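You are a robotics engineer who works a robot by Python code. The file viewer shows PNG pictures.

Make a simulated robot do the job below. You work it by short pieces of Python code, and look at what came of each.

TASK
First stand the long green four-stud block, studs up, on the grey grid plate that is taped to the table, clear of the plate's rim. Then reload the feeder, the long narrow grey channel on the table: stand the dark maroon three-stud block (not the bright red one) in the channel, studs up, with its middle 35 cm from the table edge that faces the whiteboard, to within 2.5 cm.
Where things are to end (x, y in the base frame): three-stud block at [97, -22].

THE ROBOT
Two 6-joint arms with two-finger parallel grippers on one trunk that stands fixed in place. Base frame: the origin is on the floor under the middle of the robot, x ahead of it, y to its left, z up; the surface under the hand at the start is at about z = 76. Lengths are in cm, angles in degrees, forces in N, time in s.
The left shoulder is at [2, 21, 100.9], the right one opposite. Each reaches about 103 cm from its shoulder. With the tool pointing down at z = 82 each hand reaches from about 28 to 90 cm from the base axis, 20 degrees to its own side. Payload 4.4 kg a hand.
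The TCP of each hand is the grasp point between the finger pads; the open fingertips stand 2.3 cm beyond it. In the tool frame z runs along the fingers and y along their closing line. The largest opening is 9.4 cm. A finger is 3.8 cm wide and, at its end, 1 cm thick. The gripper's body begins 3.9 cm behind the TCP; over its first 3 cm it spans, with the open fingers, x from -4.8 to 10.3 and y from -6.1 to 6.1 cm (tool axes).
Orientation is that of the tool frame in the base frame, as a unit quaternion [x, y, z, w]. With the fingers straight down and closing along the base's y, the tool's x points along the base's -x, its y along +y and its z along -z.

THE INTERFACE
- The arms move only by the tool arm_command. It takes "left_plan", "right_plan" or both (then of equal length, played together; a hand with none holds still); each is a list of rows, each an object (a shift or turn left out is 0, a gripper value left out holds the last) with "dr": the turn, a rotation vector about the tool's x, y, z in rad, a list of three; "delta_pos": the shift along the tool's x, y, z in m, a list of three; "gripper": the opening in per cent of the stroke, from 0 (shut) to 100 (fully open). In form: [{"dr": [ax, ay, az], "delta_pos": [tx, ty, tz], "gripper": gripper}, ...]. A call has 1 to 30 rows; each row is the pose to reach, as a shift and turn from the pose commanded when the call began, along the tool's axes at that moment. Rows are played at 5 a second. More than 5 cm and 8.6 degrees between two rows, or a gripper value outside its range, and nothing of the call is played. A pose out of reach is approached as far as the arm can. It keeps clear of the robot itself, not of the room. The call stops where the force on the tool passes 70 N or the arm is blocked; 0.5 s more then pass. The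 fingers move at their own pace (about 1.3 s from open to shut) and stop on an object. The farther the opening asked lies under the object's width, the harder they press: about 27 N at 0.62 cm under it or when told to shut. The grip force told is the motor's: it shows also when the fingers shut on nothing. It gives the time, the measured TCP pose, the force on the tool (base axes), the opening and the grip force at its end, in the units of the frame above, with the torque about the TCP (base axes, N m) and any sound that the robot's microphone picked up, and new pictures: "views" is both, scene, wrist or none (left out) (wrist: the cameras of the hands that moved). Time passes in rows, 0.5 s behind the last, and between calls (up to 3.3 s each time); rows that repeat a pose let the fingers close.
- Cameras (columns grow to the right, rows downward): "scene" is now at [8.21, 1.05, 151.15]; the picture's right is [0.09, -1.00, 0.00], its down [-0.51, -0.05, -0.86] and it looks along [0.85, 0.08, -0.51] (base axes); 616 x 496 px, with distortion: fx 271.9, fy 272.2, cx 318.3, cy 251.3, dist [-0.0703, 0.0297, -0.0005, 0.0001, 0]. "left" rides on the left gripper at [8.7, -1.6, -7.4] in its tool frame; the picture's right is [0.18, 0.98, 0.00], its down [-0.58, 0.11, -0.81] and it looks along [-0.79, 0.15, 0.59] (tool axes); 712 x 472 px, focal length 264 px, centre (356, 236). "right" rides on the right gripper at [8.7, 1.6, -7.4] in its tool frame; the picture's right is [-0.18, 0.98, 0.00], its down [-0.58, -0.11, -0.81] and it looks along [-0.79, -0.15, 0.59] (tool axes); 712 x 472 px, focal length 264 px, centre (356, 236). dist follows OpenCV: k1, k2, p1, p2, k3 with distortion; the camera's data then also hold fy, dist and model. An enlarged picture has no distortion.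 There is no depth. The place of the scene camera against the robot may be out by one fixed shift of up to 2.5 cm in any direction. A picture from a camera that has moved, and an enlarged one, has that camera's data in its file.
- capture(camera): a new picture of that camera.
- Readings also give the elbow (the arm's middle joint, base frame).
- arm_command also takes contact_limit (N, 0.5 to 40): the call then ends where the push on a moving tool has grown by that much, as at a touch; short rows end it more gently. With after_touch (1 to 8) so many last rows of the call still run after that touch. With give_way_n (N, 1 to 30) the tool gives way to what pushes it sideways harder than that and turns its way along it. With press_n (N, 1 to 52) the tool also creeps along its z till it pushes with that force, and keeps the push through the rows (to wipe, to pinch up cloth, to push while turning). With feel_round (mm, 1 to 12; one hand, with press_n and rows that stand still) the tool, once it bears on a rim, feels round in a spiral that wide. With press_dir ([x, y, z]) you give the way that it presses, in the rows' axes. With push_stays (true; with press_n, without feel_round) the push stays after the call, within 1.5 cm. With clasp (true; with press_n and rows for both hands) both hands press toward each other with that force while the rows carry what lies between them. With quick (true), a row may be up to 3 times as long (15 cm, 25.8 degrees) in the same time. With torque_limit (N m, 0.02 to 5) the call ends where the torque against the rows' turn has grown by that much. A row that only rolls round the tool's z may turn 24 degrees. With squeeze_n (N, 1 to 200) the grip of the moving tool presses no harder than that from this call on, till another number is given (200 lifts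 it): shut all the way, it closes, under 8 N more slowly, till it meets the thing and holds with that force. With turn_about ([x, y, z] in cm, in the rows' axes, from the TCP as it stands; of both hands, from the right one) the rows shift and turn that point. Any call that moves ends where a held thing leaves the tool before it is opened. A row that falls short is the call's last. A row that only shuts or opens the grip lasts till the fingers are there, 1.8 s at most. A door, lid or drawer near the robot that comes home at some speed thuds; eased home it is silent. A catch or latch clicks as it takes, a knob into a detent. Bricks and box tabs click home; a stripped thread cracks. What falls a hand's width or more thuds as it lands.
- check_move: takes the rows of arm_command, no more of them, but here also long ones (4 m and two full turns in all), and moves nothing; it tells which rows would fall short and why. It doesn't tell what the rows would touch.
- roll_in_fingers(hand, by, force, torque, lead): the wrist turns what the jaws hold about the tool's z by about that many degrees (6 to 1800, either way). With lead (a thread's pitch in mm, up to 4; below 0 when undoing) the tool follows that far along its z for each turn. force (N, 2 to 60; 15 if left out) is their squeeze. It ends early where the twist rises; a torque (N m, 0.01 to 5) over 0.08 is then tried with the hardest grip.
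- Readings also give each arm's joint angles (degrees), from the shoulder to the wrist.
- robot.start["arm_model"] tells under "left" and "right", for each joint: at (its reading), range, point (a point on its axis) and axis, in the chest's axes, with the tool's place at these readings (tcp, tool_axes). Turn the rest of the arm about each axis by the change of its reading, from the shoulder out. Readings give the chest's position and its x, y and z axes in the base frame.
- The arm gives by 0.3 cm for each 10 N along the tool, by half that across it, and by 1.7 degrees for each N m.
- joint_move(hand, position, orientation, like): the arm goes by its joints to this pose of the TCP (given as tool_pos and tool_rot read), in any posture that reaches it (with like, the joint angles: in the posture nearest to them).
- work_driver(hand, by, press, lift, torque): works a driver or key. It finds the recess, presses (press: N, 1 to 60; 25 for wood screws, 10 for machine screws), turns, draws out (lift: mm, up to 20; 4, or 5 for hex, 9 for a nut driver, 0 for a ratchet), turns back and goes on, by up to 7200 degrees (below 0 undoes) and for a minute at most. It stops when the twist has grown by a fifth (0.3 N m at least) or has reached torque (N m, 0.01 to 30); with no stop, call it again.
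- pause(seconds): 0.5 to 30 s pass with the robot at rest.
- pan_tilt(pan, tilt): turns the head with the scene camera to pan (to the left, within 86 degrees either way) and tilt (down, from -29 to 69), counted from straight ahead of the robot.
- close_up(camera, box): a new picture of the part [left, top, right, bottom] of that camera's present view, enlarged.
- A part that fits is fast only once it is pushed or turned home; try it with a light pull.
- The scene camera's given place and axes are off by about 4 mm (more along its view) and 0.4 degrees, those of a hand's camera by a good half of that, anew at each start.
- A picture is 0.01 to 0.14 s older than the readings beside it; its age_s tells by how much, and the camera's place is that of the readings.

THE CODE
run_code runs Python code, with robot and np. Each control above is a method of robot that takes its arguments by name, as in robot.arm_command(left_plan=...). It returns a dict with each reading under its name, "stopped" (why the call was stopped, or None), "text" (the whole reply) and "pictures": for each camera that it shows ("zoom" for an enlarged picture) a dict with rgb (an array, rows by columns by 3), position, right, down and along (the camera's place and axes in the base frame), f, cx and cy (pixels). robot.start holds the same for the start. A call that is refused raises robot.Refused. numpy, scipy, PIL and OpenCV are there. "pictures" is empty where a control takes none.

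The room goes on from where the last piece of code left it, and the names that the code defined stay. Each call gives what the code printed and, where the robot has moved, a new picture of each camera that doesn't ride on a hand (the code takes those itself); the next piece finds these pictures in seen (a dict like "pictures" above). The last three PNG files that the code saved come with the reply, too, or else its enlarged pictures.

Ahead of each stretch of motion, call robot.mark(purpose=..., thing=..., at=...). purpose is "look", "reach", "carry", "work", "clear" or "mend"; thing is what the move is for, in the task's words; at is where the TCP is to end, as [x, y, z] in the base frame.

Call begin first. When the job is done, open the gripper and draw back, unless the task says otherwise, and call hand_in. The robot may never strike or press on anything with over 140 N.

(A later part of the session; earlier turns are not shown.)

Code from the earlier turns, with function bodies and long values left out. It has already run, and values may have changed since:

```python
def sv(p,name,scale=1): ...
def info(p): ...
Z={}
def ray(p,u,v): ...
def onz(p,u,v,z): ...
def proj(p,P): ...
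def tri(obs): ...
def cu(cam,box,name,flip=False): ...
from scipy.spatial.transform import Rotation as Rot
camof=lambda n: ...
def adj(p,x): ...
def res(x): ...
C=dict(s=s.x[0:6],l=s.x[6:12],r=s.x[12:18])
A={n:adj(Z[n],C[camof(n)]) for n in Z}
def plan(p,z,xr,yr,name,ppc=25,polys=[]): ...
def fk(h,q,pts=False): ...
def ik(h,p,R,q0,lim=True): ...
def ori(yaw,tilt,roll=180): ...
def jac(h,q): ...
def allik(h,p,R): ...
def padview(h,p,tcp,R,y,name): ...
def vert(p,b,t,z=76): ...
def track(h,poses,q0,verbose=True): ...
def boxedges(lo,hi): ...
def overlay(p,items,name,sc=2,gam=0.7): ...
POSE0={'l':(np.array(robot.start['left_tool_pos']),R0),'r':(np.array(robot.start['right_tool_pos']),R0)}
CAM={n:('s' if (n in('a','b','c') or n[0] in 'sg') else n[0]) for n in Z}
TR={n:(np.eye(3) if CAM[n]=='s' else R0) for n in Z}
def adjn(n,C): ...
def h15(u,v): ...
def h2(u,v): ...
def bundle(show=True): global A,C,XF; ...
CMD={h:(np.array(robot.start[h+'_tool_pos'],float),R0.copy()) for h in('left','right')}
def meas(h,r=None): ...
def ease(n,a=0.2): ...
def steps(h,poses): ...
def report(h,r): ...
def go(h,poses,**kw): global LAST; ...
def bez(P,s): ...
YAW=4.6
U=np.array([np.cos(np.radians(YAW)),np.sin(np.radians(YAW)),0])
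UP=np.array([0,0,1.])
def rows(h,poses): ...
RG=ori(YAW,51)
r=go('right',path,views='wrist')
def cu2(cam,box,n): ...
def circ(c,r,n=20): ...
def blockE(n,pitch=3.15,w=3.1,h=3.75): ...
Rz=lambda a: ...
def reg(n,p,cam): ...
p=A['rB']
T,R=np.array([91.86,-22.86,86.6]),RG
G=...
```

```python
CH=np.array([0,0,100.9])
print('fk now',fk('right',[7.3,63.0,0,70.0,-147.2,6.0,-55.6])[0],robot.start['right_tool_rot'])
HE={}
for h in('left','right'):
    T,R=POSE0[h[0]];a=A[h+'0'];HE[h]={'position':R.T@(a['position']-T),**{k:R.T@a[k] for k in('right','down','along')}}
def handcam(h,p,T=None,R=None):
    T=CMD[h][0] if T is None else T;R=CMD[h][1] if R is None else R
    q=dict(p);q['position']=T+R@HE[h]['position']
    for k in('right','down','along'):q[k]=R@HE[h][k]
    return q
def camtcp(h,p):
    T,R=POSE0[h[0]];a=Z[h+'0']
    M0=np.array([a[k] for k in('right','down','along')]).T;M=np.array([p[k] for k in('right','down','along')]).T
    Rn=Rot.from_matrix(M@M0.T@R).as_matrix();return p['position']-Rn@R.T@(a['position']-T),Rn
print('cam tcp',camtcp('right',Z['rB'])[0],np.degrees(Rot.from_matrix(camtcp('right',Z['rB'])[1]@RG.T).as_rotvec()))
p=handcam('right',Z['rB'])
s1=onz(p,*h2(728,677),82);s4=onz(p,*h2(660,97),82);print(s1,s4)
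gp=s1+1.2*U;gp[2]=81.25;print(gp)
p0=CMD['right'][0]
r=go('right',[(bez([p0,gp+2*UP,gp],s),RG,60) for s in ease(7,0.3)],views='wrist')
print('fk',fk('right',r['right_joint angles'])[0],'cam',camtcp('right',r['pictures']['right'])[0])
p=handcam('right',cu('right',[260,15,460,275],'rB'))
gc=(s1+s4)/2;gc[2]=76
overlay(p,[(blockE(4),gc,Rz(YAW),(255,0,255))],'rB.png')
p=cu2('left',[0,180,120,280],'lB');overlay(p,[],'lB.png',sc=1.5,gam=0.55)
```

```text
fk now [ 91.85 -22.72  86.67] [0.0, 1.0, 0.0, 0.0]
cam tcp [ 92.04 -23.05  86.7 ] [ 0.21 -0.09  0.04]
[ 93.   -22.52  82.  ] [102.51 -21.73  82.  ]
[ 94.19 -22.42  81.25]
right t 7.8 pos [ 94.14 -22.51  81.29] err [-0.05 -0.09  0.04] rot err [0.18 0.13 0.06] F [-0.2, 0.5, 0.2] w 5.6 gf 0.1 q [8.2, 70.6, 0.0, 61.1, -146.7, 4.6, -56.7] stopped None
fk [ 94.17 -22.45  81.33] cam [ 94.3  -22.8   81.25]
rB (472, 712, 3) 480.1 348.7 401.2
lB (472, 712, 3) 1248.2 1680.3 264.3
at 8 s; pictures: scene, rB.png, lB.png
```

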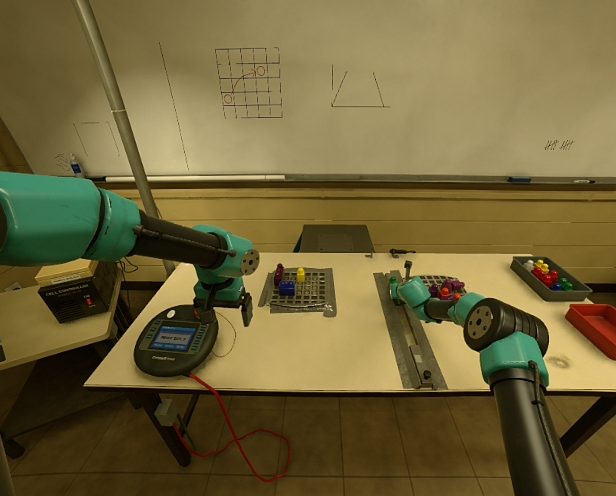

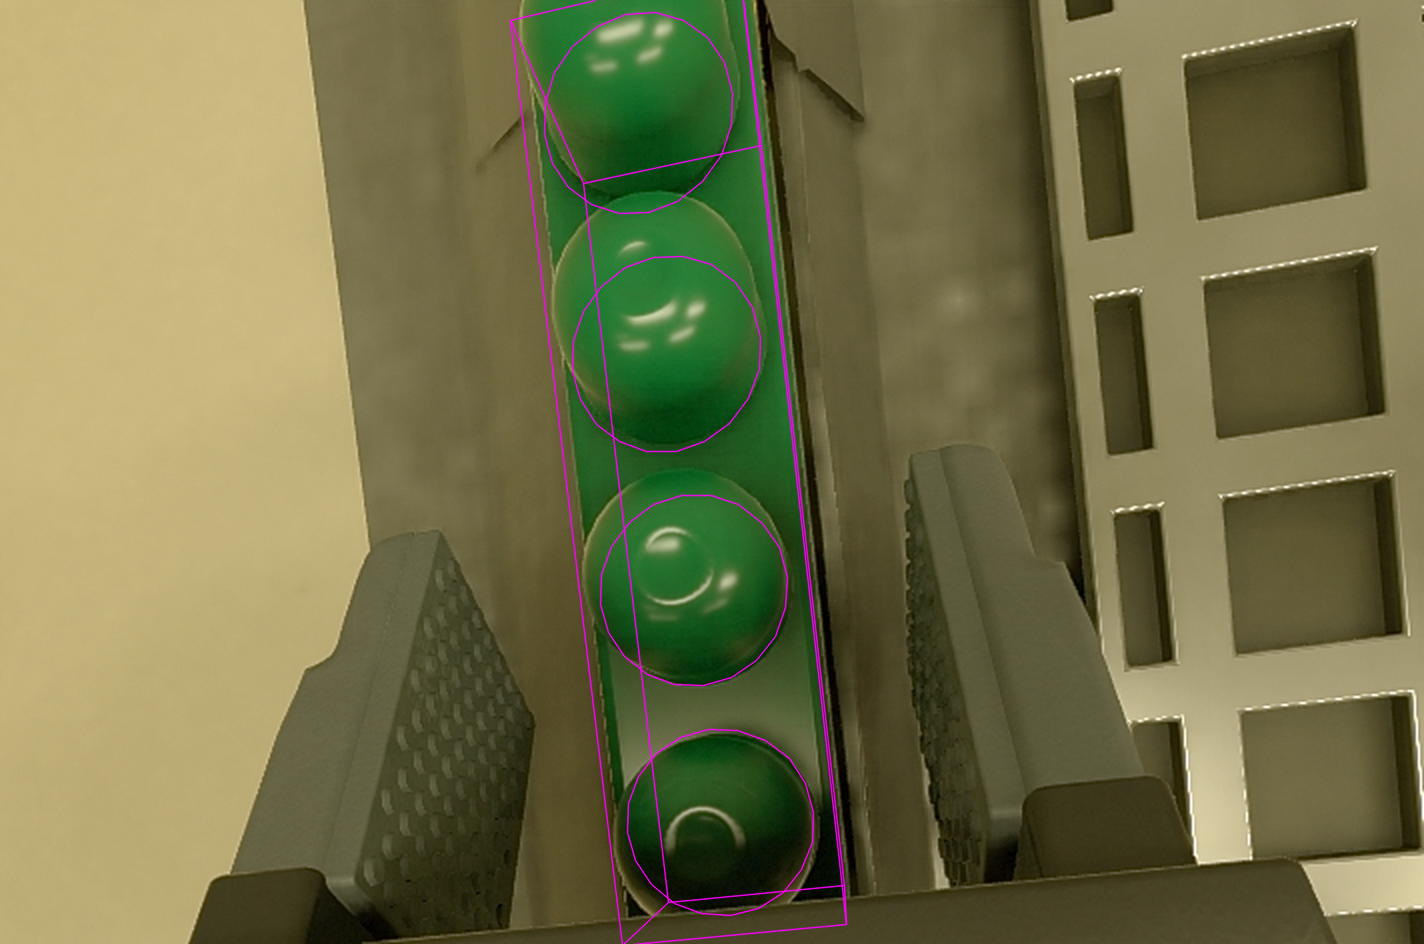

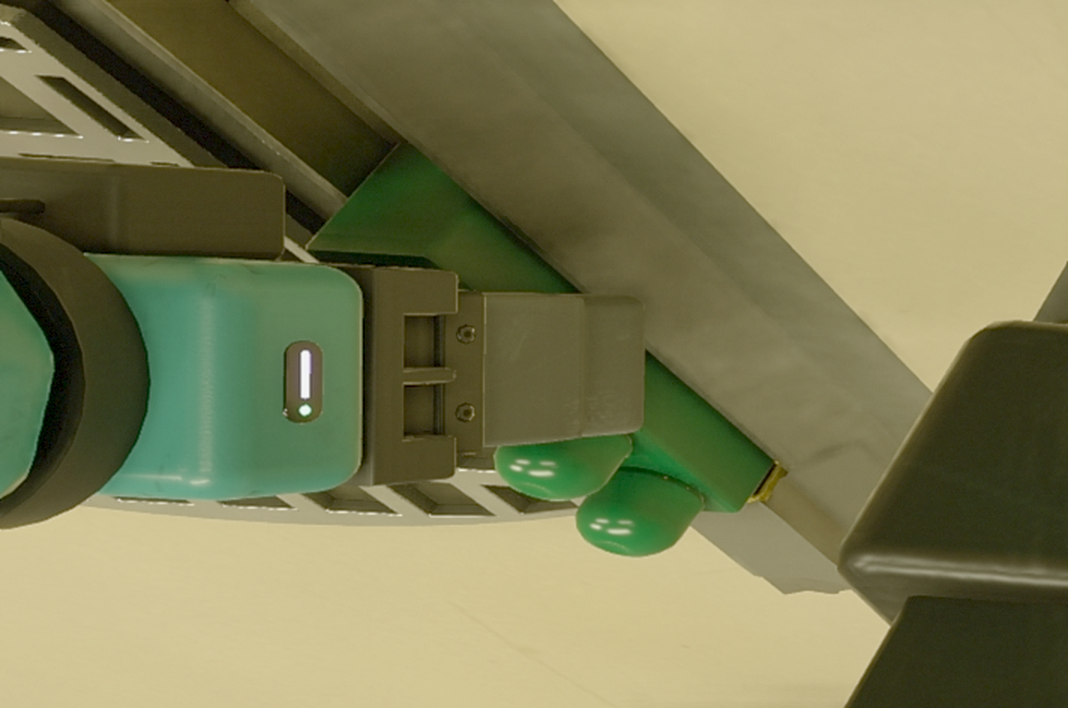

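```python
BOX1=(A['lB'],CMD['right'][0].copy(),RG.copy());gc0=gc.copy();gp0=gp.copy()
r=go('right',[(gp,RG,0)])
print(r['right_torque'])
p=handcam('right',cu('right',[240,0,480,280],'rB'))
overlay(p,[(blockE(4),gc,Rz(YAW),(255,0,255))],'rB.png',sc=1.5)
```

```text
right t 8.5 pos [ 94.14 -22.52  81.3 ] err [-0.05 -0.1   0.05] rot err [ 0.13  0.13 -0.09] F [0.4, 0.4, 0.7] w 3.08 gf 26.7 q [8.2, 70.6, 0.0, 61.1, -146.8, 4.6, -56.7] stopped None
[-0.01, 0.03, 0.01]
rB (472, 712, 3) 445.8 349.3 397.8
at 9 s; pictures: scene, rB.png
```

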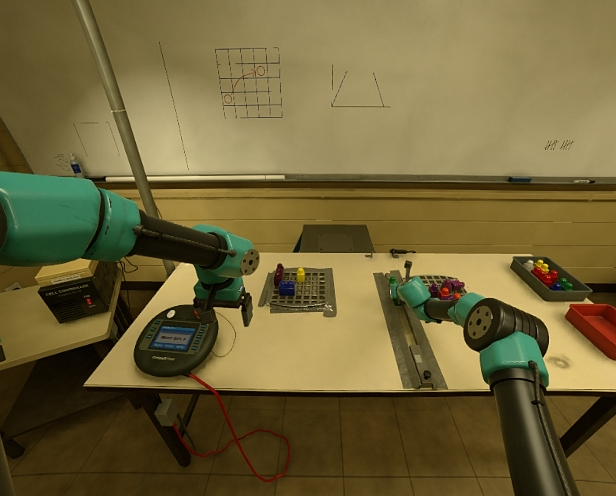

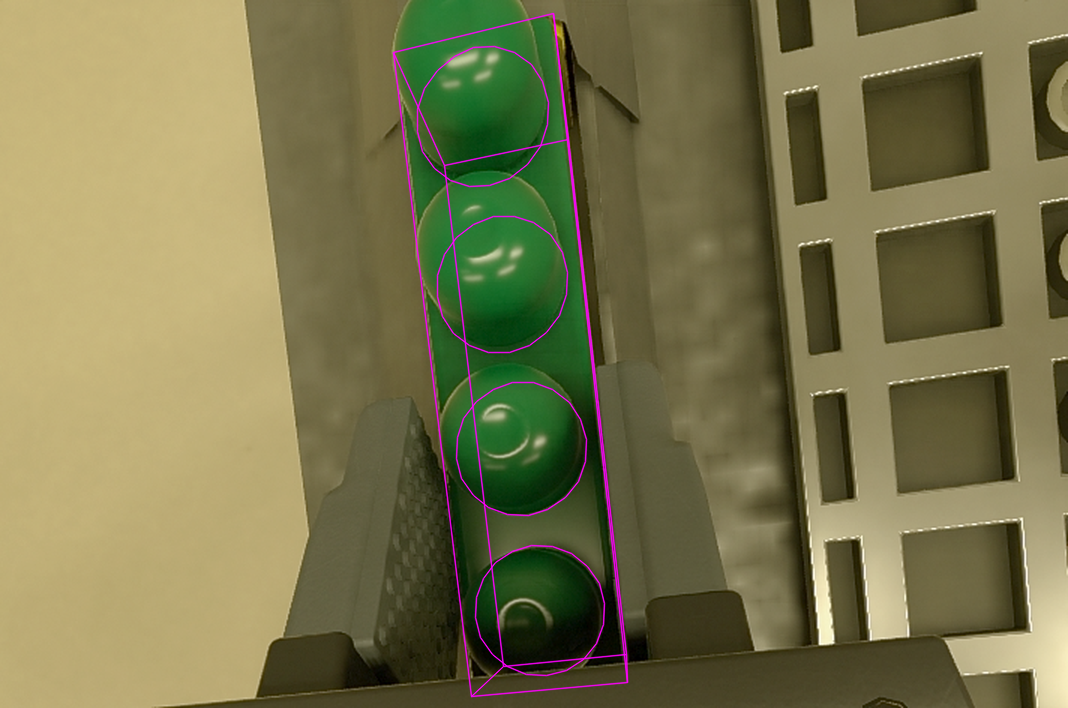

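```python
HELD0=Z['rB']
place=np.array([94.2,11.4,82.5])
robot.mark(purpose='carry',thing='long green four-stud block',at=place.tolist())
def curve(P,n,a=0.25):
    from scipy.interpolate import BSpline
    P=np.array(P,float);k=min(2,len(P)-1)
    t=np.r_[[0]*k,np.linspace(0,1,len(P)-k+1),[1]*k];Q=BSpline(t,P,k)(np.linspace(0,1,400))
    L=np.r_[0,np.cumsum(np.linalg.norm(np.diff(Q,axis=0),axis=1))]
    return [np.array([np.interp(s*L[-1],L,Q[:,i]) for i in range(3)]) for s in ease(n,a)]
pts=curve([gp,gp+2*UP-0.15*U,gp+6.5*UP-0.4*U,(93,-5,88.5),place+5.5*UP-0.3*U,place+2.0*UP],22,0.35)
path=[(p,RG) for p in pts];print(np.array(pts),steps('right',path))
print(robot.check_move(right_plan=rows('right',path+[(place,RG)]))['text'])
r=go('right',path)
p=handcam('right',robot.capture(camera='right')['pictures']['right']);Z['rP']=p
overlay(p,[(blockE(4),gc0-gp0+CMD['right'][0],Rz(YAW),(255,0,255)),(boxedges((-6.3,-1.55,0),(6.3,1.55,0.01)),gc0-gp0+place,Rz(YAW),(0,255,255))],'o.png')
p=cu2('left',[100,150,370,330],'lB');overlay(p,[],'lB.png',sc=1.5,gam=0.55)
```

```text
[[ 94.16 -22.43  81.67]
 [ 94.11 -22.43  82.43]
 [ 94.04 -22.44  83.53]
 [ 93.95 -22.44  84.96]
 [ 93.84 -21.87  86.53]
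 [ 93.71 -19.96  87.37]
 [ 93.58 -17.57  87.82]
 [ 93.46 -15.    88.06]
 [ 93.34 -12.42  88.18]
 [ 93.26  -9.84  88.26]
 [ 93.22  -7.26  88.32]
 [ 93.21  -4.68  88.35]
 [ 93.25  -2.1   88.35]
 [ 93.33   0.49  88.32]
 [ 93.44   3.07  88.25]
 [ 93.58   5.49  88.1 ]
 [ 93.72   7.57  87.76]
 [ 93.85   9.24  87.23]
 [ 93.98  10.46  86.49]
 [ 94.09  11.13  85.64]
 [ 94.16  11.37  84.92]
 [ 94.2   11.4   84.5 ]] (np.float64(2.5832173838652697), np.float64(0.0))
every row is in reach
right t 13.2 pos [94.25 11.23 84.48] err [ 0.05 -0.17 -0.02] rot err [ 0.13  0.13 -0.09] F [0.4, -0.9, -0.6] w 3.07 gf 27.2 q [-20.3, 87.8, 0.0, 38.8, -77.5, 25.2, -108.6] stopped None
lB (472, 712, 3) 693.4 673.3 225.5
at 13 s; pictures: scene, o.png, lB.png
```

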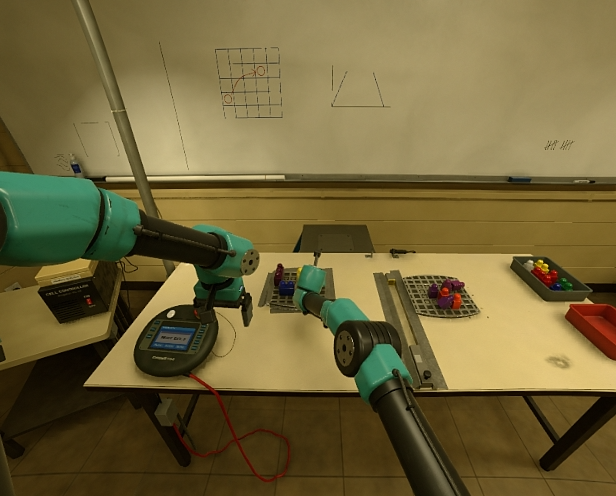

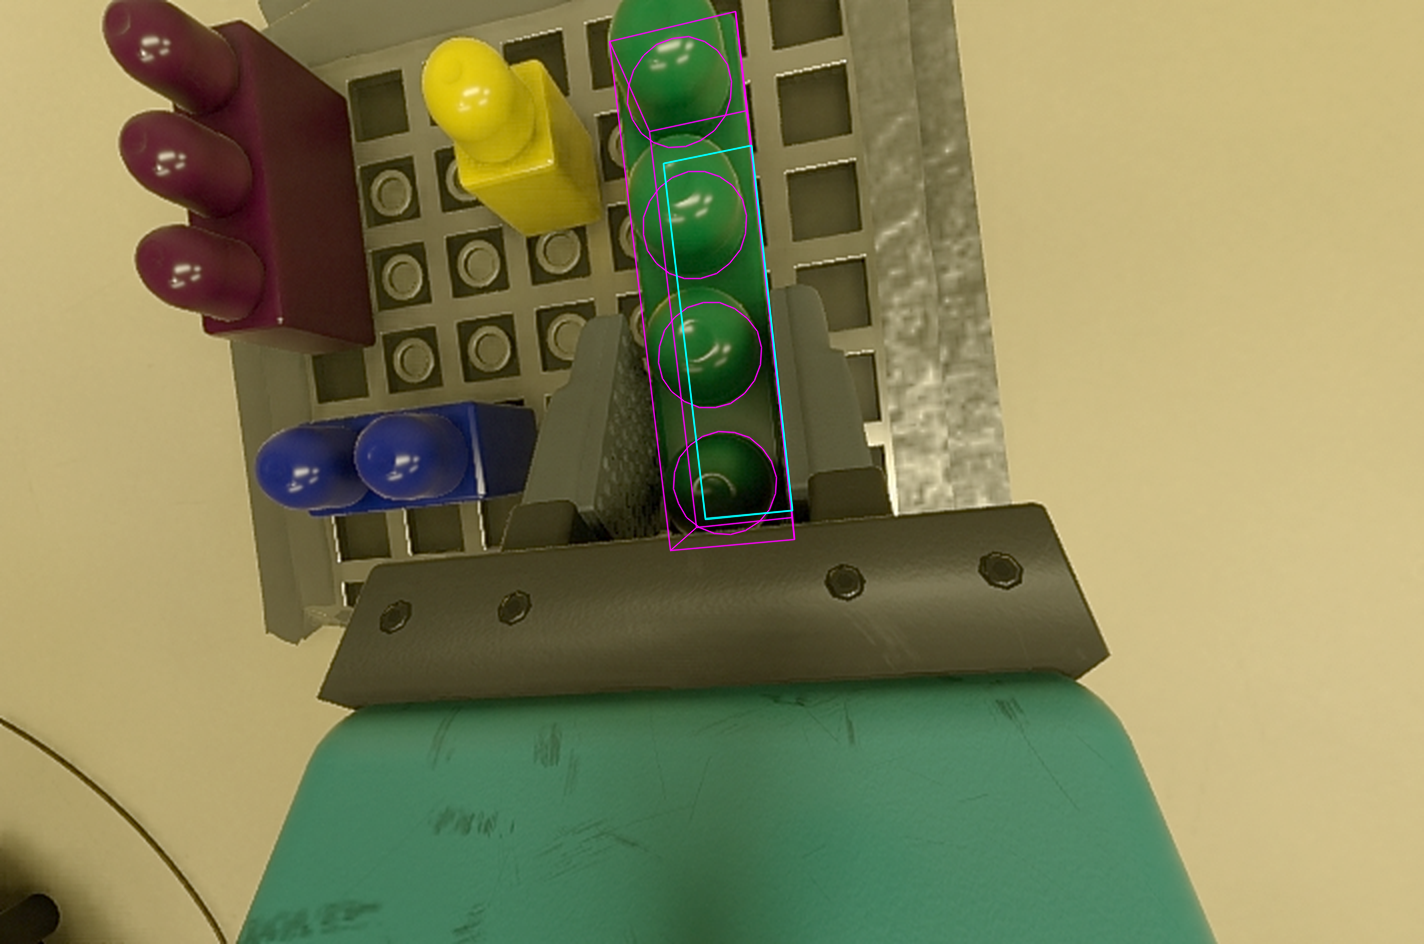

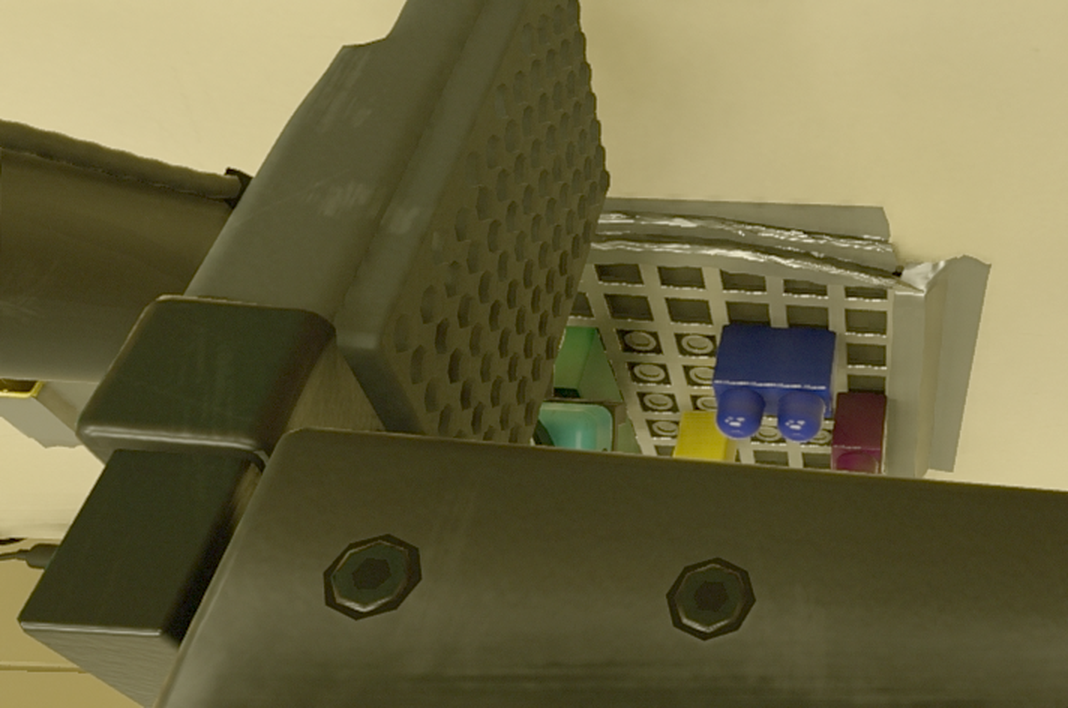

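```python
Z['rM']=A['rM']=handcam('right',cu('right',[30,0,330,270],'rM'));overlay(A['rM'],[],'rM.png',gam=0.55)
place=np.array([94.25,11.7,82.5])
r=go('right',[((94.22,11.55,84.0),RG),((94.25,11.7,83.4),RG)]+[((94.25,11.7,z),RG) for z in (83.0,82.75,82.6,82.45,82.3,82.15,82.0)],contact_limit=2.5)
print(r['right_torque'],fk('right',r['right_joint angles'])[0])
p=handcam('right',robot.capture(camera='right')['pictures']['right'])
overlay(p,[(blockE(4),gc0-gp0+CMD['right'][0],Rz(YAW),(255,0,255))],'o.png',sc=1.5)
```

```text
rM (472, 712, 3) 462.3 622.3 412.6
right t 15.3 pos [94.28 11.5  82.5 ] err [ 0.03 -0.2   0.5 ] rot err [ 0.13  0.13 -0.09] F [0.4, 0.3, 0.7] w 3.07 gf 27.0 q [-20.1, 90.4, 0.0, 36.0, -77.1, 25.1, -109.1] stopped stopped in row 8 (right hand): the force on the tool changed by as much as was asked; the commanded pose now lies on the row's line, as far along as the tool got
t: 15.3
left_tool_pos: [52.86, 27.5, 104.95]
left_tool_rot: [0.0, 1.0, 0.0, 0.0]
left_contact_force: [0.1, 0.6, 0.5]
left_torque: [0.01, 0.0, 0.01]
left_gripper_width: 9.41
left_grip_force: 0.1
left_joint angles: [-8.7, 18.5, 0.0, 115.2, -25.3, 52.4, 25.4]
left_elbow: [20.64, 32.85, 142.51]
right_tool_pos: [94.28, 11.5, 82.5]
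right_tool_rot: [0.902, 0.035, 0.429, -0.018]
right_contact_force: [0.4, 0.3, 0.7]
right_torque: [0.0, -0.04, 0.02]
right_gripper_width: 3.07
right_grip_force: 27.0
right_joint angles: [-20.1, 90.4, 0.0, 36.0, -77.1, 25.1, -109.1]
right_elbow: [45.76, -4.28, 102.43]
right joints allow a turn about the tool's z of: [280.0, -60.0]
chest position: [-0.05, 0.08, 100.8]
chest axes: [[1.0, 0.0, 0.0], [0.0, 1.0, 0.0], [0.0, 0.0, 1.0]]
head pan, tilt: [5.4, 30.9]
stopped in row 8 (right hand): the force on the tool changed by as much as was asked; the commanded pose now lies on the row's line, as far along as the tool got
[0.0, -0.04, 0.02] [94.24 11.59 82.52]
at 15 s; pictures: scene, rM.png, o.png
```

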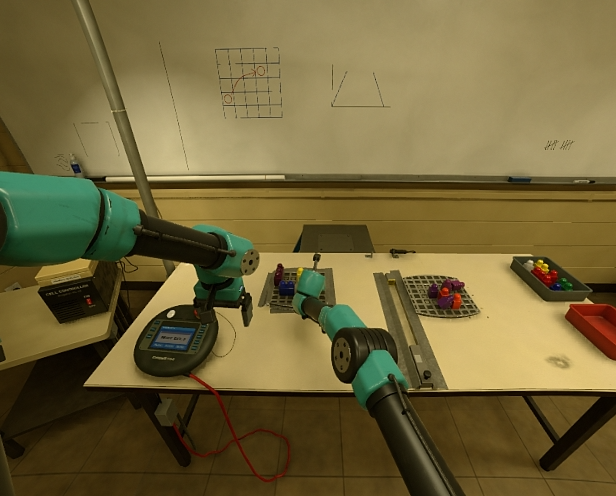

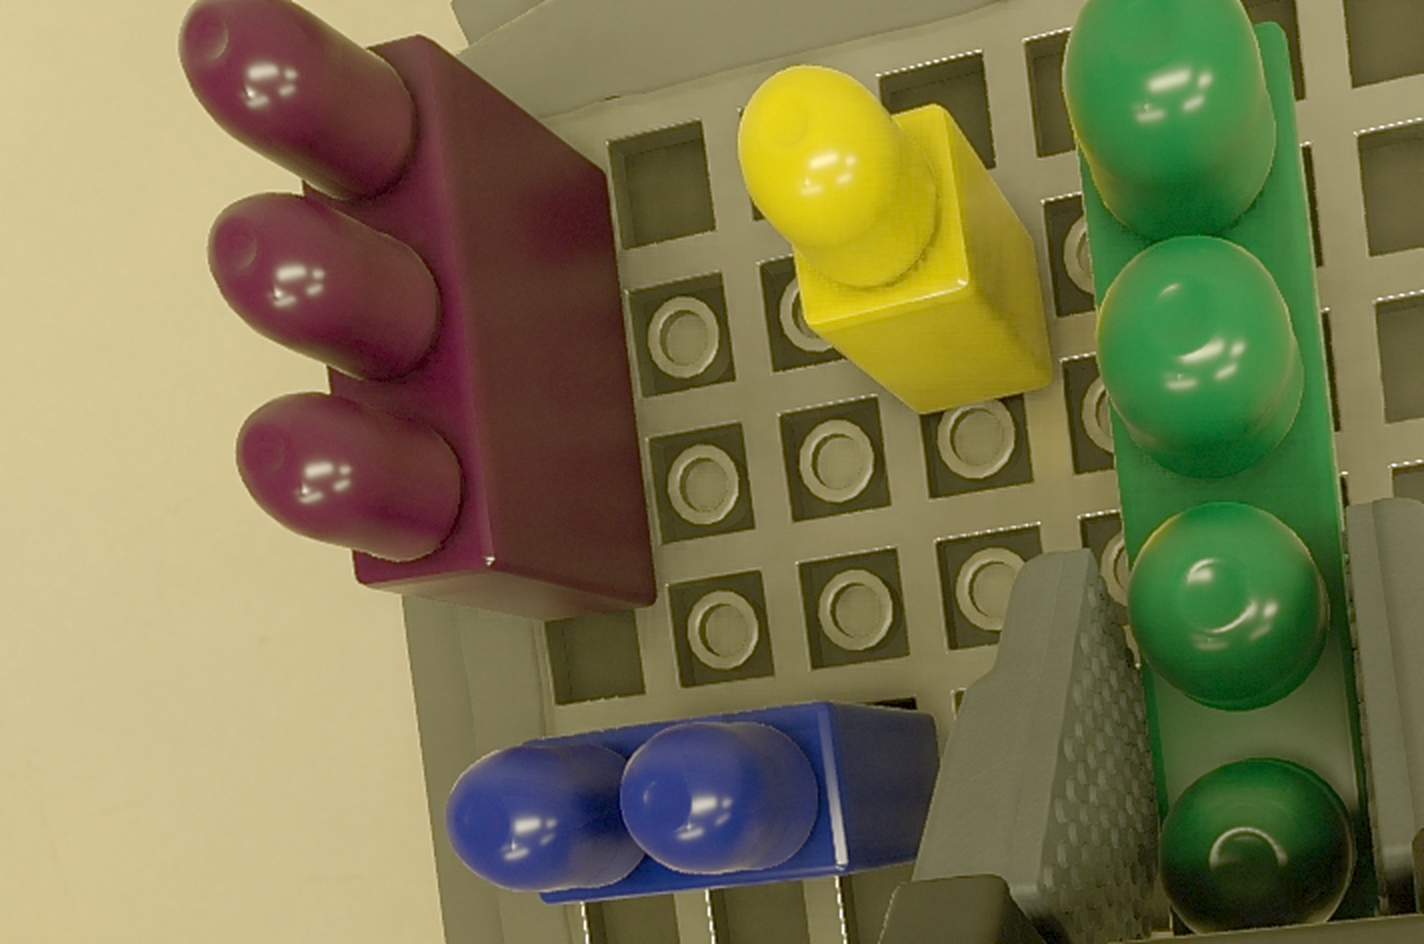

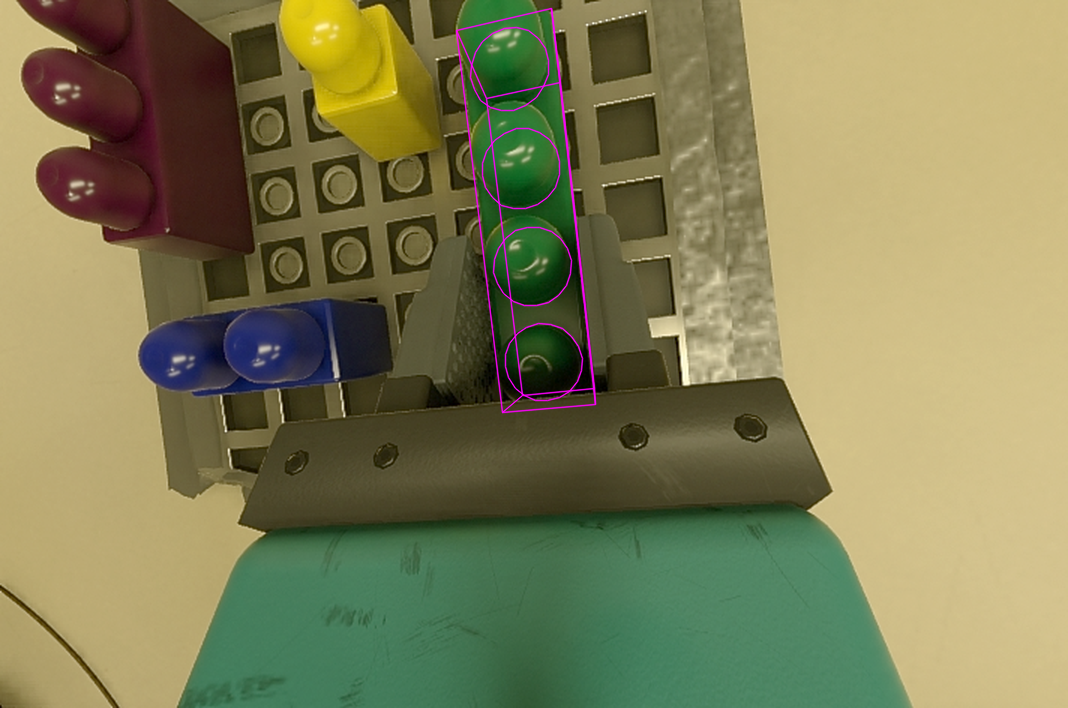

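```python
CMD['right']=(np.array([94.25,11.7,82.48]),RG)
p0=CMD['right'][0];wait=np.array([82,-21,95.])
robot.mark(purpose='clear',thing='long green four-stud block',at=wait.tolist())
pts=curve([p0,p0+3*UP-1.2*U,p0+9*UP-4*U,(86,-5,95),wait],16,0.35)
path=[(p0,RG,60)]+[(p,RG,60) for p in pts];print(np.array(pts),steps('right',path))
print(robot.check_move(right_plan=rows('right',path))['text'])
r=go('right',path)
p=cu2('scene',[250,250,350,330],'sB');overlay(p,[],'sB.png',sc=1.5)
p=cu2('left',[0,150,200,400],'lC');overlay(p,[],'lC.png',sc=1.5,gam=0.55)
p=cu2('scene',[372,265,427,320],'sC');overlay(p,[],'sC.png',sc=1.5)
```

```text
[[ 93.99  11.68  83.13]
 [ 93.47  11.64  84.38]
 [ 92.67  11.57  86.24]
 [ 91.57  11.48  88.67]
 [ 90.21   9.66  90.99]
 [ 89.05   6.45  92.39]
 [ 88.08   3.    93.28]
 [ 87.17  -0.52  93.89]
 [ 86.26  -4.07  94.31]
 [ 85.36  -7.64  94.61]
 [ 84.46 -11.22  94.81]
 [ 83.64 -14.45  94.92]
 [ 82.99 -17.05  94.97]
 [ 82.5  -19.    94.99]
 [ 82.17 -20.32  95.  ]
 [ 82.   -21.    95.  ]] (np.float64(3.6926013348415534), np.float64(0.0))
every row is in reach
right t 19.9 pos [ 81.83 -21.12  95.  ] err [-0.17 -0.12  0.  ] rot err [ 0.03 -0.08 -0.14] F [-0.3, 0.5, -0.3] w 5.69 gf 0.0 q [5.1, 46.4, 0.0, 93.4, -156.7, 12.8, -44.4] stopped None
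sB (500, 616, 3) 1659.9 421.0 11.7
lC (472, 712, 3) 499.3 672.1 162.4
sC (500, 616, 3) 2433.0 -426.5 -123.1
at 20 s; pictures: scene, sB.png, lC.png, sC.png
```

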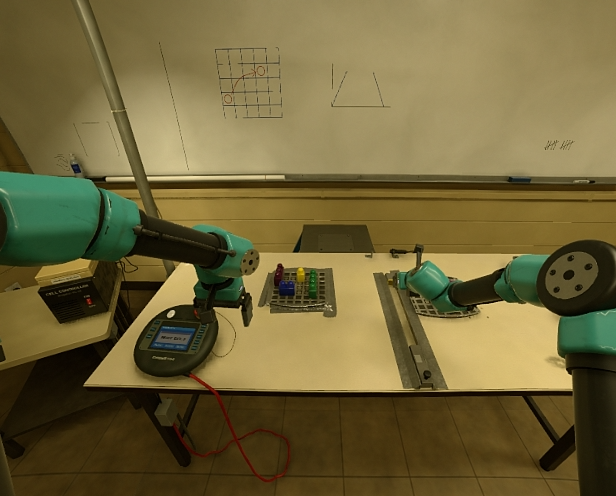

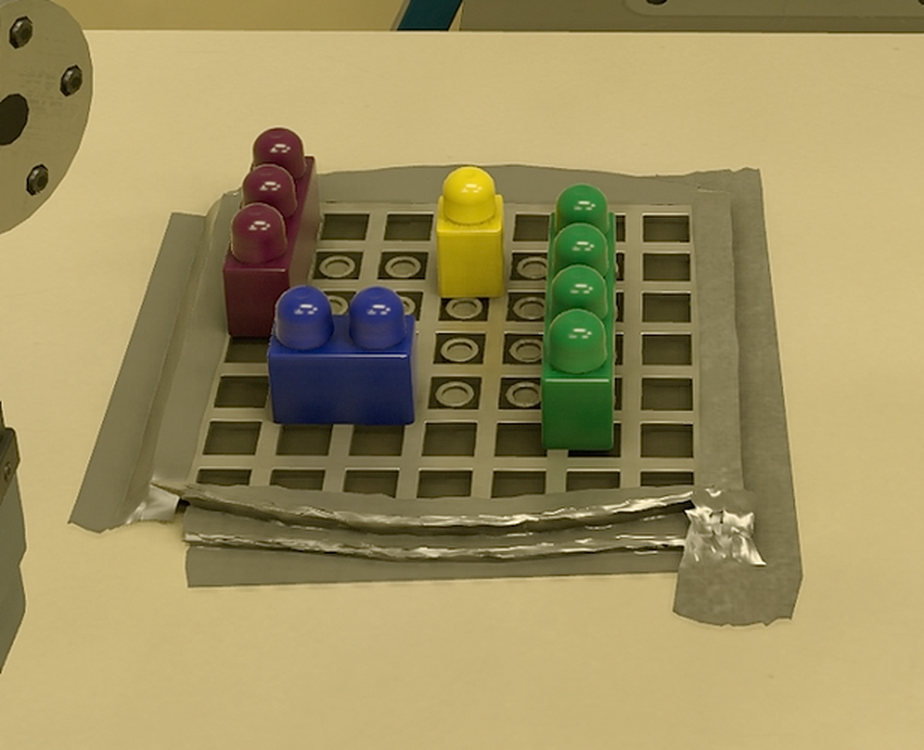

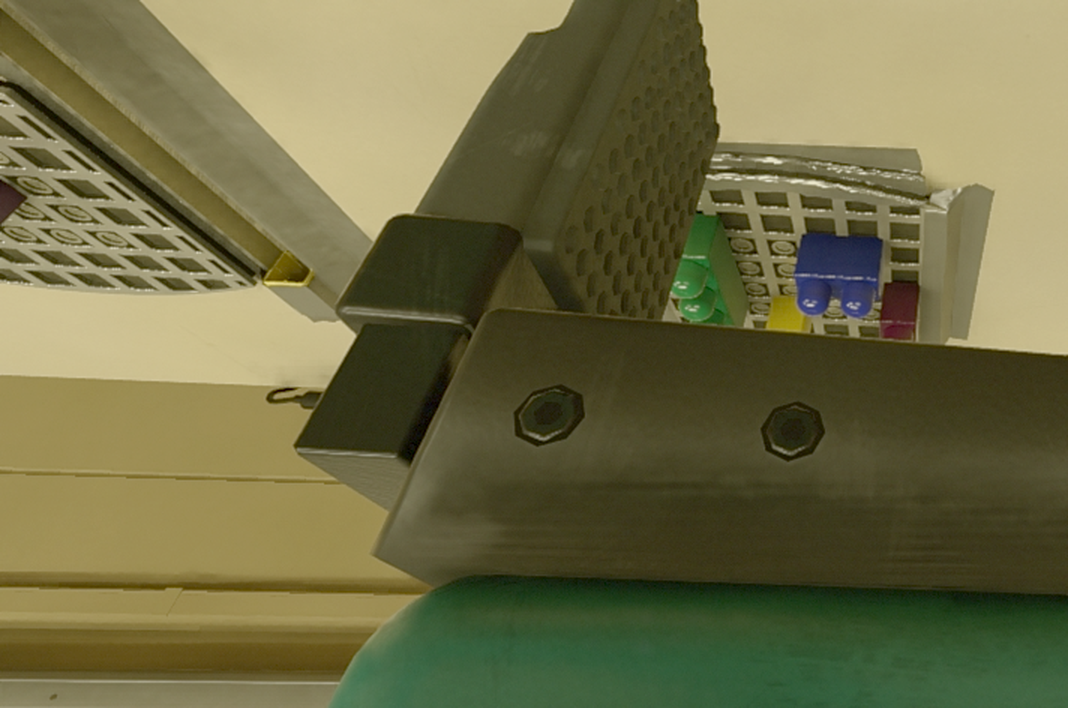

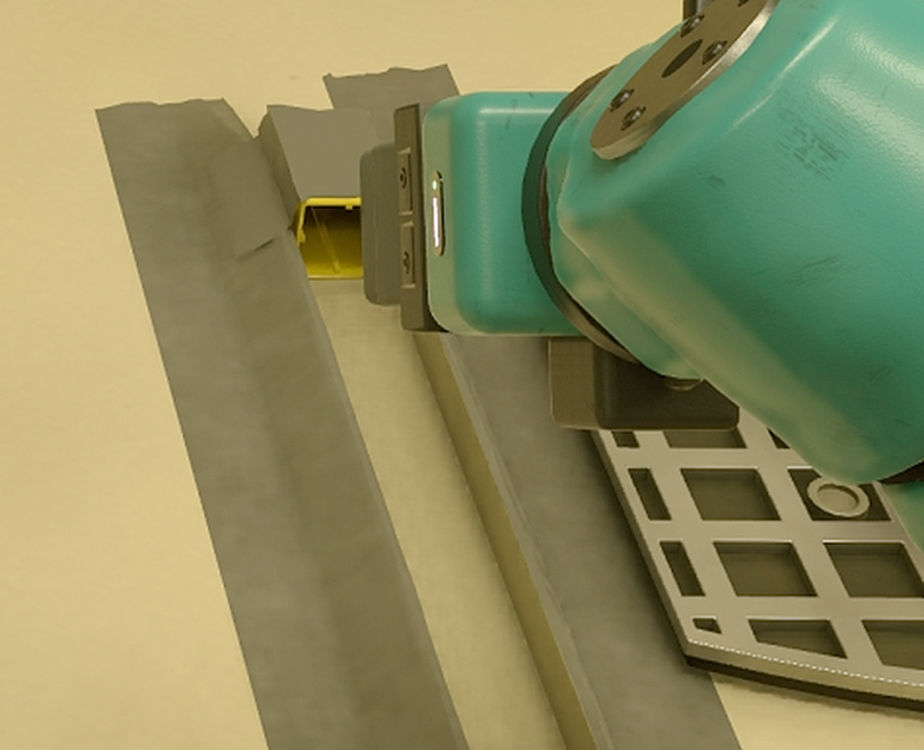

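```python
def intool(p,T,R):
    q=dict(p);q['position']=R.T@(p['position']-T)
    for k in('right','down','along'):q[k]=R.T@p[k]
    return q
a=intool(*BOX1);b=intool(A['sC'],*CMD['right'])
print('box front',tri([(a,*h15(283,174)),(b,*h15(550,427))]))
X,e=tri([(a,*h15(122,166)),(b,*h15(597,429))]);print('box rear',X,e,onz(b,*h15(739,429),X[2]))
print('teal front',tri([(a,*h15(358,265)),(b,*h15(427,332))]))
print('rail front',tri([(a,*h15(457,270)),(b,*h15(403,329))]))
print('finger tip',tri([(a,*h15(643,297)),(b,*h15(366,303))]))
p=A['rM']
for n,uv,z in [('mFRb',(655,604),77.22),('mFLb',(537,620),77.22),('mBRb',(607,170),77.22),('mFRt',(492,566),80.95),('mFLt',(357,585),80.95),('mBRt',(423,35),80.95),('bFRt',(847,869),80.95),('bBRt',(829,702),80.95),('bFLt',(541,903),80.95),('bBRb',(935,712),77.22)]:
    print(n,onz(p,*h2(*uv),z))
print(vert(p,h2(655,604),h2(492,566),77.22),vert(p,h2(607,170),h2(423,35),77.22))
for n,uv,uv2 in [('m1',(265,448),(175,164)),('m2',(237,247),(188,117)),('m3',(208,37),(200,71)),('bL',(466,824),(231,266)),('bR',(664,801),(321,267)),('y',(787,121),(433,120))]:
    print(n,tri([(p,*h2(*uv)),(A['s2'],*uv2)]))
print('mFRt',tri([(p,*h2(492,566)),(A['s2'],214,236)]))
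```

```text
box front (array([-4.81, -1.53, -4.56]), [np.float64(0.014951013374150907), np.float64(0.014951013374150567)])
box rear [-4.77 -1.53 -7.85] [np.float64(0.01823956794546907), np.float64(0.01823956794547158)] [-4.78  1.62 -7.85]
teal front (array([-2.71, -4.71, -6.08]), [np.float64(0.043490182078486504), np.float64(0.043490182078486546)])
rail front (array([-2.63, -4.57, -3.61]), [np.float64(0.03702607195954475), np.float64(0.037026071959545666)])
finger tip (array([-1.94, -3.82,  2.39]), [np.float64(0.012690354845442528), np.float64(0.012690354845442555)])
mFRb [98.36 25.5  77.22]
mFLb [98.18 28.5  77.22]
mBRb [107.74  25.95  77.22]
mFRt [98.38 25.6  80.95]
mFLt [98.23 28.51 80.95]
mBRt [107.76  26.18  80.95]
bFRt [92.68 18.98 80.95]
bBRt [95.6  19.13 80.95]
bFLt [92.18 25.12 80.95]
bBRb [95.67 19.05 77.22]
(array([98.36, 25.5 , 77.22]), array([98.35, 25.51, 81.04])) (array([107.74,  25.95,  77.22]), array([107.64,  26.03,  81.08]))
m1 (array([99.79, 27.  , 83.33]), [np.float64(0.016155033654238354), np.float64(0.016155033654245973)])
m2 (array([102.88,  27.16,  83.35]), [np.float64(0.014504672238732225), np.float64(0.014504672238709337)])
m3 (array([106.08,  27.36,  83.35]), [np.float64(0.007447997997822865), np.float64(0.00744799799780101)])
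bL (array([93.71, 23.67, 83.41]), [np.float64(0.09766060744878835), np.float64(0.09766060744877418)])
bR (array([93.98, 20.42, 83.3 ]), [np.float64(0.03015340152424283), np.float64(0.030153401524243832)])
y (array([103.52,  17.72,  83.33]), [np.float64(0.03561695238387162), np.float64(0.03561695238390565)])
mFRt (array([98.31, 25.36, 81.16]), [np.float64(0.019257350331341468), np.float64(0.019257350331345756)])
at 20 s; pictures: none, as the robot has not moved
```

```python
mc=np.array([102.92,27.17,77.22]);MY=3.3
for tilt,yaw,x in [(53,0,100.5),(54,0,100.8),(55,0,101),(55,-1,101),(56,0,101.2)]:
    print(tilt,yaw,x,'clear',(x-94.11)*np.cos(np.radians(tilt))+(82.9-82.46)*np.sin(np.radians(tilt))-3.67)
    RL=ori(yaw,tilt);R2=ori(4.6,tilt)
    _=track('left',[((98,27,88.5),RL),((x,27.07,82.9),RL),((x+.3,27.07,82.9),RL),((x-.5,27,91),RL),((96,18,92),RL),((90,5,91),R2),((86,-7,81.7),R2)],[6,75,0,50,-110,10,-90])
RL=ori(-0.5,55);mp=np.array([101,27.07,82.9]);preL=np.array([98.8,27.1,88.5])
p0=CMD['left'][0]
path=[(bez([p0,(84,27,103),preL],s),ori(-0.5*s,55*s,180*s),100-42*s) for s in ease(27,0.15)]
print(steps('left',path))
_=track('left',[(a,b) for a,b,c in path[::2]],robot.start['left_joint angles'])
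print(robot.check_move(left_plan=rows('left',path+[(mp,RL),(mp+[-.3,0,8],RL),((86,-7,81.7),ori(4.6,55))]))['text'])
```

```text
53 0 100.5 clear 0.5269976223624084
[98.  27.  88.5] [   4.   70.   55.  -89.    8. -110.] 0.0 det -0.09 elbow [ 47.  28. 111.] fa [ 59.  28. 108.] wr [84. 27. 99.]
[100.5  27.1  82.9] [   2.   85.   24.  -35.   19. -164.] 0.0 det -0.02 elbow [ 49.  22. 100.] fa [ 61.  23. 100.] wr [86. 27. 94.]
[100.8  27.1  82.9] [   1.   87.   19.  -31.   21. -168.] 0.21 det -0.0 elbow [49. 21. 99.] fa [61. 22. 99.] wr [86. 27. 94.]
[100.  27.  91.] [   0.   75.   37.  -42.   18. -156.] 0.0 det -0.08 elbow [ 48.  24. 109.] fa [ 61.  24. 108.] wr [ 86.  27. 102.]
[96 18 92] [  -1.   66.   63. -106.   13.  -89.] 0.0 det -0.2 elbow [ 46.  26. 116.] fa [ 58.  24. 112.] wr [ 82.  18. 103.]
[90  5 91] [ -10.   64.   76. -118.   27.  -66.] 0.0 det -0.43 elbow [ 45.  20. 119.] fa [ 56.  16. 114.] wr [ 76.   4. 102.]
[86.  -7.  81.7] [ -16.   75.   74. -123.   35.  -55.] 0.0 det -0.5 elbow [ 46.  12. 113.] fa [ 56.   6. 107.] wr [72. -8. 92.]
54 0 100.8 clear 0.6182508153616304
[98.  27.  88.5] [   5.   70.   55. -100.    7.  -99.] 0.0 det -0.1 elbow [ 47.  29. 111.] fa [ 59.  29. 108.] wr [84. 27. 99.]
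[100.8  27.1  82.9] [   2.   87.   19.  -31.   20. -168.] 0.06 det -0.0 elbow [49. 22. 99.] fa [61. 22. 99.] wr [86. 27. 93.]
[101.1  27.1  82.9] [   2.   87.   20.  -32.   20. -167.] 0.32 det -0.0 elbow [49. 22. 99.] fa [61. 22. 99.] wr [86. 27. 93.]
[100.3  27.   91. ] [   0.   75.   36.  -42.   17. -156.] 0.0 det -0.07 elbow [ 48.  24. 108.] fa [ 61.  24. 108.] wr [ 86.  27. 101.]
[96 18 92] [  -0.   66.   64. -112.   13.  -84.] 0.0 det -0.2 elbow [ 46.  26. 116.] fa [ 58.  24. 112.] wr [ 82.  18. 102.]
[90  5 91] [ -10.   64.   76. -121.   27.  -64.] 0.0 det -0.43 elbow [ 45.  20. 119.] fa [ 56.  16. 114.] wr [ 76.   4. 101.]
[86.  -7.  81.7] [ -16.   75.   74. -125.   35.  -54.] 0.0 det -0.51 elbow [ 46.  12. 113.] fa [ 56.   7. 107.] wr [72. -8. 92.]
55 0 101 clear 0.6423685459458746
[98.  27.  88.5] [   6.   70.   56. -110.    7.  -90.] 0.0 det -0.11 elbow [ 47.  30. 111.] fa [ 59.  30. 107.] wr [84. 27. 99.]
[101.   27.1  82.9] [   2.   87.   20.  -33.   19. -166.] 0.08 det -0.0 elbow [49. 22. 99.] fa [61. 22. 99.] wr [86. 27. 93.]
[101.3  27.1  82.9] [   2.   87.   20.  -34.   18. -165.] 0.34 det -0.0 elbow [49. 22. 99.] fa [61. 22. 99.] wr [86. 27. 93.]
[100.5  27.   91. ] [   0.   75.   36.  -45.   16. -153.] 0.0 det -0.06 elbow [ 48.  24. 108.] fa [ 61.  24. 107.] wr [ 86.  27. 101.]
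[96 18 92] [   0.   66.   64. -117.   13.  -79.] 0.0 det -0.21 elbow [ 46.  26. 116.] fa [ 58.  25. 111.] wr [ 82.  18. 102.]
[90  5 91] [  -9.   64.   76. -124.   28.  -62.] 0.0 det -0.44 elbow [ 45.  20. 119.] fa [ 56.  16. 113.] wr [ 76.   4. 101.]
[86.  -7.  81.7] [ -16.   75.   74. -126.   36.  -52.] 0.0 det -0.52 elbow [ 46.  12. 113.] fa [ 56.   7. 106.] wr [72. -8. 92.]
55 -1 101 clear 0.6423685459458746
[98.  27.  88.5] [   6.   70.   55. -110.    6.  -91.] 0.0 det -0.09 elbow [ 47.  30. 111.] fa [ 59.  30. 107.] wr [84. 27. 99.]
[101.   27.1  82.9] [   2.   87.   19.  -29.   19. -170.] 0.15 det -0.0 elbow [49. 22. 99.] fa [61. 22. 99.] wr [86. 27. 93.]
[101.3  27.1  82.9] [   2.   87.   19.  -31.   18. -169.] 0.41 det -0.0 elbow [49. 22. 99.] fa [61. 22. 99.] wr [86. 27. 93.]
[100.5  27.   91. ] [   0.   76.   35.  -39.   16. -159.] 0.0 det -0.06 elbow [ 48.  24. 108.] fa [ 61.  24. 107.] wr [ 86.  27. 101.]
[96 18 92] [   0.   66.   64. -118.   12.  -79.] 0.0 det -0.2 elbow [ 46.  27. 116.] fa [ 58.  25. 111.] wr [ 82.  18. 102.]
[90  5 91] [  -9.   64.   76. -124.   28.  -62.] 0.0 det -0.44 elbow [ 45.  20. 119.] fa [ 56.  16. 113.] wr [ 76.   4. 101.]
[86.  -7.  81.7] [ -16.   75.   74. -126.   36.  -52.] 0.0 det -0.52 elbow [ 46.  12. 113.] fa [ 56.   7. 106.] wr [72. -8. 92.]
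56 0 101.2 clear 0.6594542175318248
[98.  27.  88.5] [   7.   70.   55. -120.    6.  -80.] 0.0 det -0.11 elbow [ 47.  30. 111.] fa [ 59.  31. 107.] wr [83. 27. 98.]
[101.2  27.1  82.9] [   2.   87.   21.  -35.   17. -164.] 0.11 det -0.0 elbow [49. 22. 99.] fa [61. 22. 99.] wr [86. 27. 93.]
[101.5  27.1  82.9] [   2.   87.   21.  -36.   16. -163.] 0.37 det -0.0 elbow [49. 22. 99.] fa [61. 22. 99.] wr [86. 27. 93.]
[100.7  27.   91. ] [   1.   76.   37.  -48.   14. -150.] 0.0 det -0.05 elbow [ 48.  24. 108.] fa [ 61.  24. 107.] wr [ 86.  27. 101.]
[96 18 92] [   1.   66.   64. -123.   13.  -74.] 0.0 det -0.21 elbow [ 46.  27. 115.] fa [ 58.  25. 111.] wr [ 81.  18. 102.]
[90  5 91] [  -9.   64.   76. -126.   28.  -60.] 0.0 det -0.45 elbow [ 45.  20. 119.] fa [ 56.  16. 113.] wr [ 75.   4. 101.]
[86.  -7.  81.7] [ -16.   75.   75. -128.   37.  -51.] 0.0 det -0.53 elbow [ 46.  12. 113.] fa [ 56.   7. 106.] wr [71. -8. 92.]
(np.float64(2.4733364103771764), np.float64(7.944158078877349))
[ 53.4  27.5 104.9] [ -9.  19. 114. -26.  52.  24.] 0.0 det -0.53 elbow [ 21.  33. 142.] fa [ 32.  30. 138.] wr [ 53.  27. 123.]
[ 56.5  27.4 104.7] [ -8.  21. 111. -27.  50.  15.] 0.0 det -0.54 elbow [ 23.  33. 141.] fa [ 34.  29. 137.] wr [ 55.  27. 122.]
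[ 61.4  27.4 104.1] [ -7.  25. 106. -29.  47.  -0.] 0.0 det -0.55 elbow [ 26.  32. 140.] fa [ 37.  29. 136.] wr [ 59.  27. 122.]
[ 66.1  27.3 103.4] [ -7.  30. 100. -31.  44. -15.] 0.0 det -0.54 elbow [ 28.  31. 138.] fa [ 40.  29. 134.] wr [ 62.  27. 121.]
[ 70.6  27.2 102.5] [ -6.  34.  95. -34.  40. -29.] 0.0 det -0.51 elbow [ 31.  31. 136.] fa [ 43.  28. 133.] wr [ 65.  27. 119.]
[ 74.9  27.2 101.5] [ -5.  38.  90. -36.  36. -44.] 0.0 det -0.47 elbow [ 34.  30. 134.] fa [ 46.  28. 131.] wr [ 68.  27. 118.]
[ 78.9  27.2 100.2] [ -4.  42.  86. -39.  32. -57.] 0.0 det -0.42 elbow [ 36.  30. 132.] fa [ 48.  28. 128.] wr [ 71.  27. 116.]
[82.8 27.1 98.8] [ -3.  46.  81. -43.  28. -70.] 0.0 det -0.36 elbow [ 38.  29. 129.] fa [ 50.  27. 126.] wr [ 74.  27. 114.]
[86.3 27.1 97.2] [ -2.  50.  76. -47.  24. -82.] 0.0 det -0.3 elbow [ 41.  29. 126.] fa [ 53.  27. 123.] wr [ 76.  27. 112.]
[89.7 27.1 95.4] [ -1.  55.  71. -53.  20. -93.] 0.0 det -0.23 elbow [ 43.  28. 123.] fa [ 55.  27. 120.] wr [ 78.  27. 109.]
[92.8 27.1 93.4] [   1.   59.   67.  -62.   15. -101.] 0.0 det -0.16 elbow [ 44.  28. 120.] fa [ 56.  27. 116.] wr [ 80.  27. 106.]
[95.7 27.1 91.3] [   2.   64.   61.  -75.   11. -105.] 0.0 det -0.11 elbow [ 46.  28. 116.] fa [ 58.  28. 112.] wr [ 82.  27. 103.]
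[97.9 27.1 89.3] [   4.   69.   56.  -89.    8. -104.] 0.0 det -0.09 elbow [ 47.  29. 112.] fa [ 59.  28. 108.] wr [ 84.  27. 100.]
[98.8 27.1 88.5] [   5.   71.   53.  -95.    7. -105.] 0.0 det -0.08 elbow [ 47.  29. 110.] fa [ 59.  29. 107.] wr [84. 27. 99.]
every row is in reach
at 20 s; pictures: scene
```

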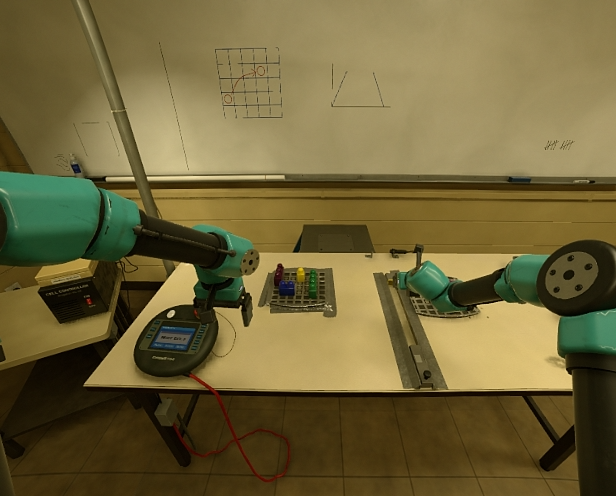

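```python
RL=ori(1,53);mp=np.array([100.3,27.05,83.0]);preL=np.array([98.8,27.05,87.8])
p0=CMD['left'][0]
path=[(bez([p0,(84,27,103),preL],s),ori(1*s,53*s,180*s),100-44*s) for s in ease(27,0.15)]
print(steps('left',path))
t=robot.check_move(left_plan=rows('left',path+[(mp,RL),(mp+[-.3,0,8],RL),((86,-7,81.7),ori(4.6,53))]))['text'];print(t)
assert 'every row' in t
robot.mark(purpose='reach',thing='dark maroon three-stud block',at=mp.tolist())
r=go('left',path,views='wrist')
print('fk',fk('left',r['left_joint angles'])[0],'cam',camtcp('left',r['pictures']['left'])[0])
bc=np.array([93.85,22.05,77.22])
p=handcam('left',cu('left',[230,40,480,290],'lD'));A['lD']=p
overlay(p,[(blockE(3,h=3.82),mc,Rz(MY),(0,255,255)),(blockE(2,h=3.82),bc,Rz(94.8),(0,255,255))],'lD.png',gam=0.55)
p=handcam('right',robot.capture(camera='right')['pictures']['right']);overlay(p,[],'o.png')
```

```text
(np.float64(2.474199068243546), np.float64(7.872292977652483))
every row is in reach
left t 25.9 pos [98.77 26.94 87.66] err [-0.03 -0.11 -0.14] rot err [-0.21  0.28 -0.08] F [-0.3, 0.6, 0.0] w 5.36 gf 0.1 q [3.2, 72.1, 0.0, 50.3, -75.5, 10.3, -122.0] stopped None
fk [98.75 27.11 87.85] cam [98.74 26.98 87.74]
lD (472, 712, 3) 499.3 357.9 370.0
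at 26 s; pictures: scene, lD.png, o.png
```

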